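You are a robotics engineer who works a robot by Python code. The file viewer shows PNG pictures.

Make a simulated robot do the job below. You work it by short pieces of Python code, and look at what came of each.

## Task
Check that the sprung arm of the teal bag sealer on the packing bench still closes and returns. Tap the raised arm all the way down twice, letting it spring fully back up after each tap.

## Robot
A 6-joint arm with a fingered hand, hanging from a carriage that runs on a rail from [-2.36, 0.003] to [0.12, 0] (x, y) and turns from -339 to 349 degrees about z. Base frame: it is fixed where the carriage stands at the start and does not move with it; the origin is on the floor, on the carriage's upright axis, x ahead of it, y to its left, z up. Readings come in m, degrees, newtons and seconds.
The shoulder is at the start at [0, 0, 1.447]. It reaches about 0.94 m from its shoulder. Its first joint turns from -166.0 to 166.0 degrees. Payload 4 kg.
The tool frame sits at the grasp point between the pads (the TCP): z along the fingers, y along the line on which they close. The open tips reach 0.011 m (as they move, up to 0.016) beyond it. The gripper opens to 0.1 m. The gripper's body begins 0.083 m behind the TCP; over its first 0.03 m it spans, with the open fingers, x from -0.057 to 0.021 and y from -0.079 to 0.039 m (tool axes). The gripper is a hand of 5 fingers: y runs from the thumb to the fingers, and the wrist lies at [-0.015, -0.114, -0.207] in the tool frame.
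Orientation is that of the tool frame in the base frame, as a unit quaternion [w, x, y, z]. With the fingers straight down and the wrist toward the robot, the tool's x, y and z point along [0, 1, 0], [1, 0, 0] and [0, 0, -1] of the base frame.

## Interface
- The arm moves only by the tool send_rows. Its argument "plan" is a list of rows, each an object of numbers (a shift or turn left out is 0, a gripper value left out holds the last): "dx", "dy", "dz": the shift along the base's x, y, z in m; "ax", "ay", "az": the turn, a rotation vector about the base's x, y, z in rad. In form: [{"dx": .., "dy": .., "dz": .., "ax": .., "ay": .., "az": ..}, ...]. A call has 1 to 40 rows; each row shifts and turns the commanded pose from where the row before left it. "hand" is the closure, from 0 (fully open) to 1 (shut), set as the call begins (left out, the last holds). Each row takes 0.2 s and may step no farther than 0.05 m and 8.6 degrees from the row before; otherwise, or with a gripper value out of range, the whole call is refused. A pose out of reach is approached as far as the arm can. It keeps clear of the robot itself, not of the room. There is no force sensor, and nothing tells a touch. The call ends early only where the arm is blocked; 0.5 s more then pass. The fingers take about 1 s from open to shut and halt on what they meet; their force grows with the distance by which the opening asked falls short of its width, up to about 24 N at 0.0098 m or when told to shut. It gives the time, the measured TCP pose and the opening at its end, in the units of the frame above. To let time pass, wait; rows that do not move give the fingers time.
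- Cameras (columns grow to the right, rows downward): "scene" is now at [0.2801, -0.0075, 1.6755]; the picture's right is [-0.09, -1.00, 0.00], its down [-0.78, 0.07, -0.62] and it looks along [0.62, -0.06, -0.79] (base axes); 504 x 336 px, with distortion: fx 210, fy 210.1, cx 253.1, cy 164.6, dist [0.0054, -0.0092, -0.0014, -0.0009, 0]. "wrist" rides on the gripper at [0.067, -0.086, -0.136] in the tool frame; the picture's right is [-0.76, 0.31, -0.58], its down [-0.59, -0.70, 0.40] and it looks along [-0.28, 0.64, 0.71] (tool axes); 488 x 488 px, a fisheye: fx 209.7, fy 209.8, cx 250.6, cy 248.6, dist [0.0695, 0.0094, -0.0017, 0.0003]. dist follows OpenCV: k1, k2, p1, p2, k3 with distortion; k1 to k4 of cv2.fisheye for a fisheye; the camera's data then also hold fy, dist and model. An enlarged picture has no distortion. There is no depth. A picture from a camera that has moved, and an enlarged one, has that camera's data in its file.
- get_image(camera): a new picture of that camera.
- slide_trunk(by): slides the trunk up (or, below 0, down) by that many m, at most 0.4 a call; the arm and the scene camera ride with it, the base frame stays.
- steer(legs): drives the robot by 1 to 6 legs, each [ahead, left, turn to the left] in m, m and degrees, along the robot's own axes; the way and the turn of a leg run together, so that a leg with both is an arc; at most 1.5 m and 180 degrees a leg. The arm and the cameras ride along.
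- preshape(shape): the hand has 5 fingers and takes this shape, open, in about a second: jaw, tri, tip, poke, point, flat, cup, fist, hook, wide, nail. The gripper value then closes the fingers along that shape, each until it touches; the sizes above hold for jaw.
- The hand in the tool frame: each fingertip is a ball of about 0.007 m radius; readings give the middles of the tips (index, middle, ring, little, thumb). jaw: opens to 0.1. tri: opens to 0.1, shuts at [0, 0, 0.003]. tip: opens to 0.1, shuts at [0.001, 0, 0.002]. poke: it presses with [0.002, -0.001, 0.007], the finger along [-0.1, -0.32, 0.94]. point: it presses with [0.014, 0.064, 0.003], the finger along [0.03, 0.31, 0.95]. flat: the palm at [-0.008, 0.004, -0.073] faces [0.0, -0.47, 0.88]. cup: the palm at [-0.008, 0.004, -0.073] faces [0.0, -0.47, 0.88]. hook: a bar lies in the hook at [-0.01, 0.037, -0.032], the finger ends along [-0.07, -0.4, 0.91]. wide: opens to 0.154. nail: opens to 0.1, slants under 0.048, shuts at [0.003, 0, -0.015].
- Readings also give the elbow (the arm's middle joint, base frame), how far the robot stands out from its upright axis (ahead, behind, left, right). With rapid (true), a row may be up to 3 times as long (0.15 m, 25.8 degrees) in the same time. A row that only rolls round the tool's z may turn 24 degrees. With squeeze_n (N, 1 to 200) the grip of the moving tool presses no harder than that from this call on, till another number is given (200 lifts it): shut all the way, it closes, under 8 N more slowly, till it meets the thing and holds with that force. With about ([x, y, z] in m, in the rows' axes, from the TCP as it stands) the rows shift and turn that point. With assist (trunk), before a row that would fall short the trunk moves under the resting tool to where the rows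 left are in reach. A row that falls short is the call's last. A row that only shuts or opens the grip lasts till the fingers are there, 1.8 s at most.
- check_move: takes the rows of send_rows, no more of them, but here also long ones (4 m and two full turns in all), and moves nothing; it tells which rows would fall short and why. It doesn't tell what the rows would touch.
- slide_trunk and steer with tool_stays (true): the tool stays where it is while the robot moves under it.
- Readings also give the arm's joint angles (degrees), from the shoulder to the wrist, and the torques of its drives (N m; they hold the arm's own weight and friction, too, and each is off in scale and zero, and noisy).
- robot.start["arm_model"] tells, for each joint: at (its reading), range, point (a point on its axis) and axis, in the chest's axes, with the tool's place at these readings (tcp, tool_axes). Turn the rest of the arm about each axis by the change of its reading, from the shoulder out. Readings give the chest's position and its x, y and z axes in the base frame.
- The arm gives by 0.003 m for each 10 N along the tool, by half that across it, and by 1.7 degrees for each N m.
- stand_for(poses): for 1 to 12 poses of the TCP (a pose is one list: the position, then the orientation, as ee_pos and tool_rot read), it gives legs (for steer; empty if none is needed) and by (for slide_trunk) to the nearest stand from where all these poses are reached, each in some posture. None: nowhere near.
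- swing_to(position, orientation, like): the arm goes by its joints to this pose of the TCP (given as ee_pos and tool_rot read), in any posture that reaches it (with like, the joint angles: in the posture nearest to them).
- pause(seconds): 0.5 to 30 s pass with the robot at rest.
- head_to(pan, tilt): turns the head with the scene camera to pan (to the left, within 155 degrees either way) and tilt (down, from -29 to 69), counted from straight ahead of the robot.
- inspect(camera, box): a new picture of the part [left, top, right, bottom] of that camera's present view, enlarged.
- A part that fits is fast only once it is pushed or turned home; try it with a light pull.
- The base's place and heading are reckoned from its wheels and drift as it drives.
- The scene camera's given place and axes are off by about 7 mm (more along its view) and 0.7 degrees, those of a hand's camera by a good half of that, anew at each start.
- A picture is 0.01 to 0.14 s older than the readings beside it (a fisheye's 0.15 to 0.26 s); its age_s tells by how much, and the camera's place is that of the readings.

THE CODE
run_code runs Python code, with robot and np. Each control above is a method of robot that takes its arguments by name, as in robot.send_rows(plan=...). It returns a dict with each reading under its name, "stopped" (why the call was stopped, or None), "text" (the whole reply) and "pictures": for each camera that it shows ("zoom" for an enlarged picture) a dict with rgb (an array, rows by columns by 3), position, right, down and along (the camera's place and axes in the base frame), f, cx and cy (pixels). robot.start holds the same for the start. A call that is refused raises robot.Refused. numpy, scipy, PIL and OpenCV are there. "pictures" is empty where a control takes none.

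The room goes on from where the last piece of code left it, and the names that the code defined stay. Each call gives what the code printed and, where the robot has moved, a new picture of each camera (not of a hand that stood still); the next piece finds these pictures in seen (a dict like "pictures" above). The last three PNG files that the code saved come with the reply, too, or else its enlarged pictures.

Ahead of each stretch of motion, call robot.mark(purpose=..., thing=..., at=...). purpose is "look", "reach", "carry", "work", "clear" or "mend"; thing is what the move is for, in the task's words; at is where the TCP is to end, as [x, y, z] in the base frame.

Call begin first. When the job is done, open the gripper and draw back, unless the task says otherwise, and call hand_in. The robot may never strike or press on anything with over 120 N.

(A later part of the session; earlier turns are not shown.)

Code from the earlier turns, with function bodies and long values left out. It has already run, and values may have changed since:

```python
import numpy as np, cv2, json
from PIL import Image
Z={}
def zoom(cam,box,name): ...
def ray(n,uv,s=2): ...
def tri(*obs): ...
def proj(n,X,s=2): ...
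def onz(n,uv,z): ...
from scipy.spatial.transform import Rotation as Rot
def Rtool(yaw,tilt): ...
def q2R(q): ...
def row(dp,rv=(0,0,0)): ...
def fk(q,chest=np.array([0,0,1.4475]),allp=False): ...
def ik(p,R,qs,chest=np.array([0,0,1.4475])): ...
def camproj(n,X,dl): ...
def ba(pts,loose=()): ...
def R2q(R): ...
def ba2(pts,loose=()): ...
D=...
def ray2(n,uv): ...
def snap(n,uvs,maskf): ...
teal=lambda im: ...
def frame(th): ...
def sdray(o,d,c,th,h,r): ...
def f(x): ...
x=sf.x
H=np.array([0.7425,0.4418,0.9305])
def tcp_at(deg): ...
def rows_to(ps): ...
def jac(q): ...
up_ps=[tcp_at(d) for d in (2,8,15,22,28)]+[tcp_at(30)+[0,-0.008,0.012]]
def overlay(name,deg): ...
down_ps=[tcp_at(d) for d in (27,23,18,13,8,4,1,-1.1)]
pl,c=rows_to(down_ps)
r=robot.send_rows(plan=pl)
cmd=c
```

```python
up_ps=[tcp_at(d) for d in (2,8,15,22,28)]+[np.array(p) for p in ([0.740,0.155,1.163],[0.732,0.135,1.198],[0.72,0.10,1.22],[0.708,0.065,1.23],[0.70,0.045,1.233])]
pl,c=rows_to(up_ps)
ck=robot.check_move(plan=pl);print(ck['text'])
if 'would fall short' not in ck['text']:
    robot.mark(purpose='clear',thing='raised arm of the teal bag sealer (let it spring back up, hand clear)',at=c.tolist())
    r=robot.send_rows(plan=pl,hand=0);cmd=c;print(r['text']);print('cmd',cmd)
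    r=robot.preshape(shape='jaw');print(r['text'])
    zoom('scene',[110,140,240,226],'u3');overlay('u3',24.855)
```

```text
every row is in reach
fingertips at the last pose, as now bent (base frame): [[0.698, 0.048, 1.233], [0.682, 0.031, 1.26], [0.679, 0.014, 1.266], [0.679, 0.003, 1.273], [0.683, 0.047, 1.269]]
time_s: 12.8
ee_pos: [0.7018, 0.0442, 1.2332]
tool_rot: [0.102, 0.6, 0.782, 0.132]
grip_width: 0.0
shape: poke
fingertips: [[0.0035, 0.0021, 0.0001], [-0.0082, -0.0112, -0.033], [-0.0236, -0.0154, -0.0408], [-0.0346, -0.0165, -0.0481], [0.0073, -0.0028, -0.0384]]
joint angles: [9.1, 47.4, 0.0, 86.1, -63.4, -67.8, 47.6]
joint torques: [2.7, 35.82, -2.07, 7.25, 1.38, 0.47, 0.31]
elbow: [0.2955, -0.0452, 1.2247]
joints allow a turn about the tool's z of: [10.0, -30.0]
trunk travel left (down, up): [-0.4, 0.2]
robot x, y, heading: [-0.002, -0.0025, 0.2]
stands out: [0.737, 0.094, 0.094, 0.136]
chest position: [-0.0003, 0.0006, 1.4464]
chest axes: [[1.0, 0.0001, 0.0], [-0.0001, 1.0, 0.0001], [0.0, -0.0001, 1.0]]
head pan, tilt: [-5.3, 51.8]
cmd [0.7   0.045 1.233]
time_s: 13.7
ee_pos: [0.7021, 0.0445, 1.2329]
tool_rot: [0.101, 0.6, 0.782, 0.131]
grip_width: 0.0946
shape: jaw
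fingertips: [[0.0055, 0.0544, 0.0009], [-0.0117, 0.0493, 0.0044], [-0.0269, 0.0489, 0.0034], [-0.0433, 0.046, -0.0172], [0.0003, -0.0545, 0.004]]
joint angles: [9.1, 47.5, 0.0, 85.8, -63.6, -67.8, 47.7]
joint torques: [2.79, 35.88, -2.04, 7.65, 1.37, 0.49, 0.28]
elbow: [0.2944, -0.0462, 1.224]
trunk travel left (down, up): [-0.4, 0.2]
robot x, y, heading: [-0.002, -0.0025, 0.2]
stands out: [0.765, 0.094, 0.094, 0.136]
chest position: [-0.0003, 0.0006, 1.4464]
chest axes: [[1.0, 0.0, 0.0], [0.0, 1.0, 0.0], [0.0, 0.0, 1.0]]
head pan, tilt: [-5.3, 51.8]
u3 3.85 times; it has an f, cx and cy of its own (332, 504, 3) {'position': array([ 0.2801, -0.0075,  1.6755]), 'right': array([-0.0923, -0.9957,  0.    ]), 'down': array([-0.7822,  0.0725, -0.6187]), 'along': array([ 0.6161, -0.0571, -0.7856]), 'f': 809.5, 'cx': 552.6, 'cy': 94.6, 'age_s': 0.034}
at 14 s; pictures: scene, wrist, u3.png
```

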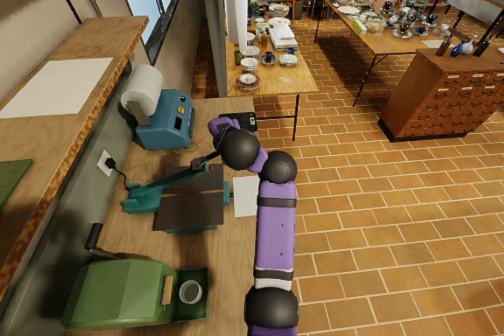

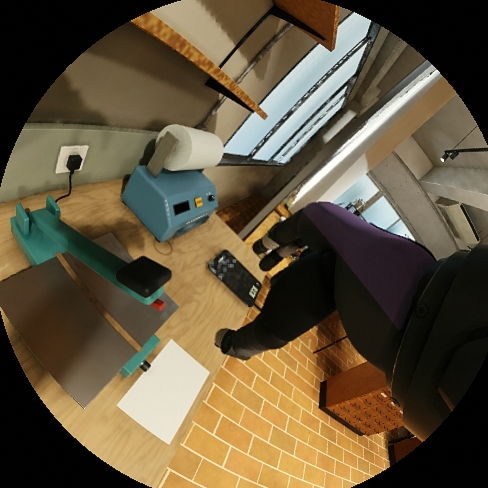

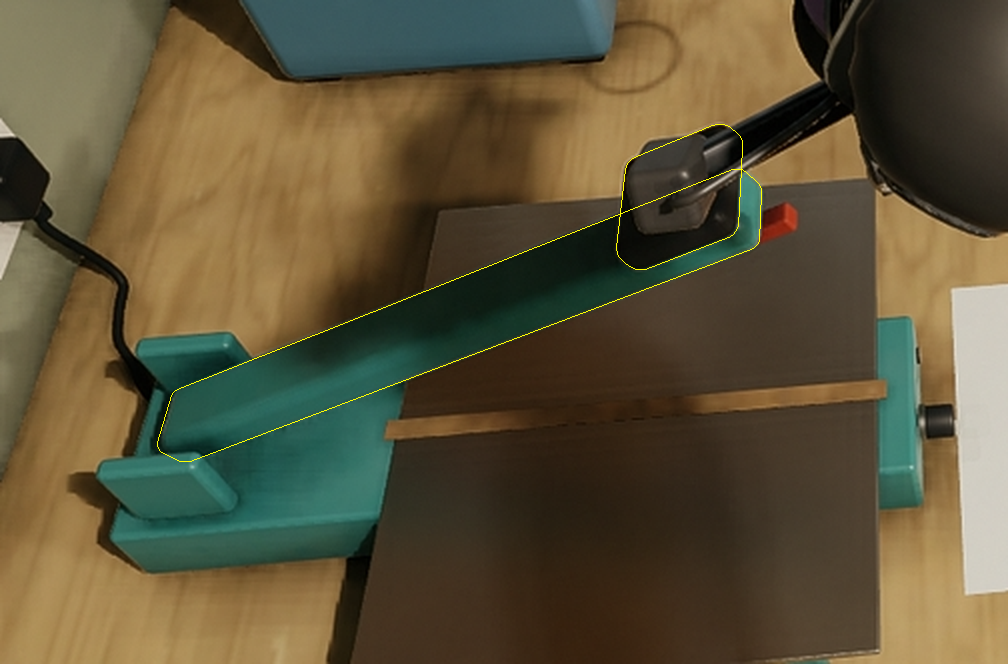

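Request:
hand_in()

```text
Handed in.
```

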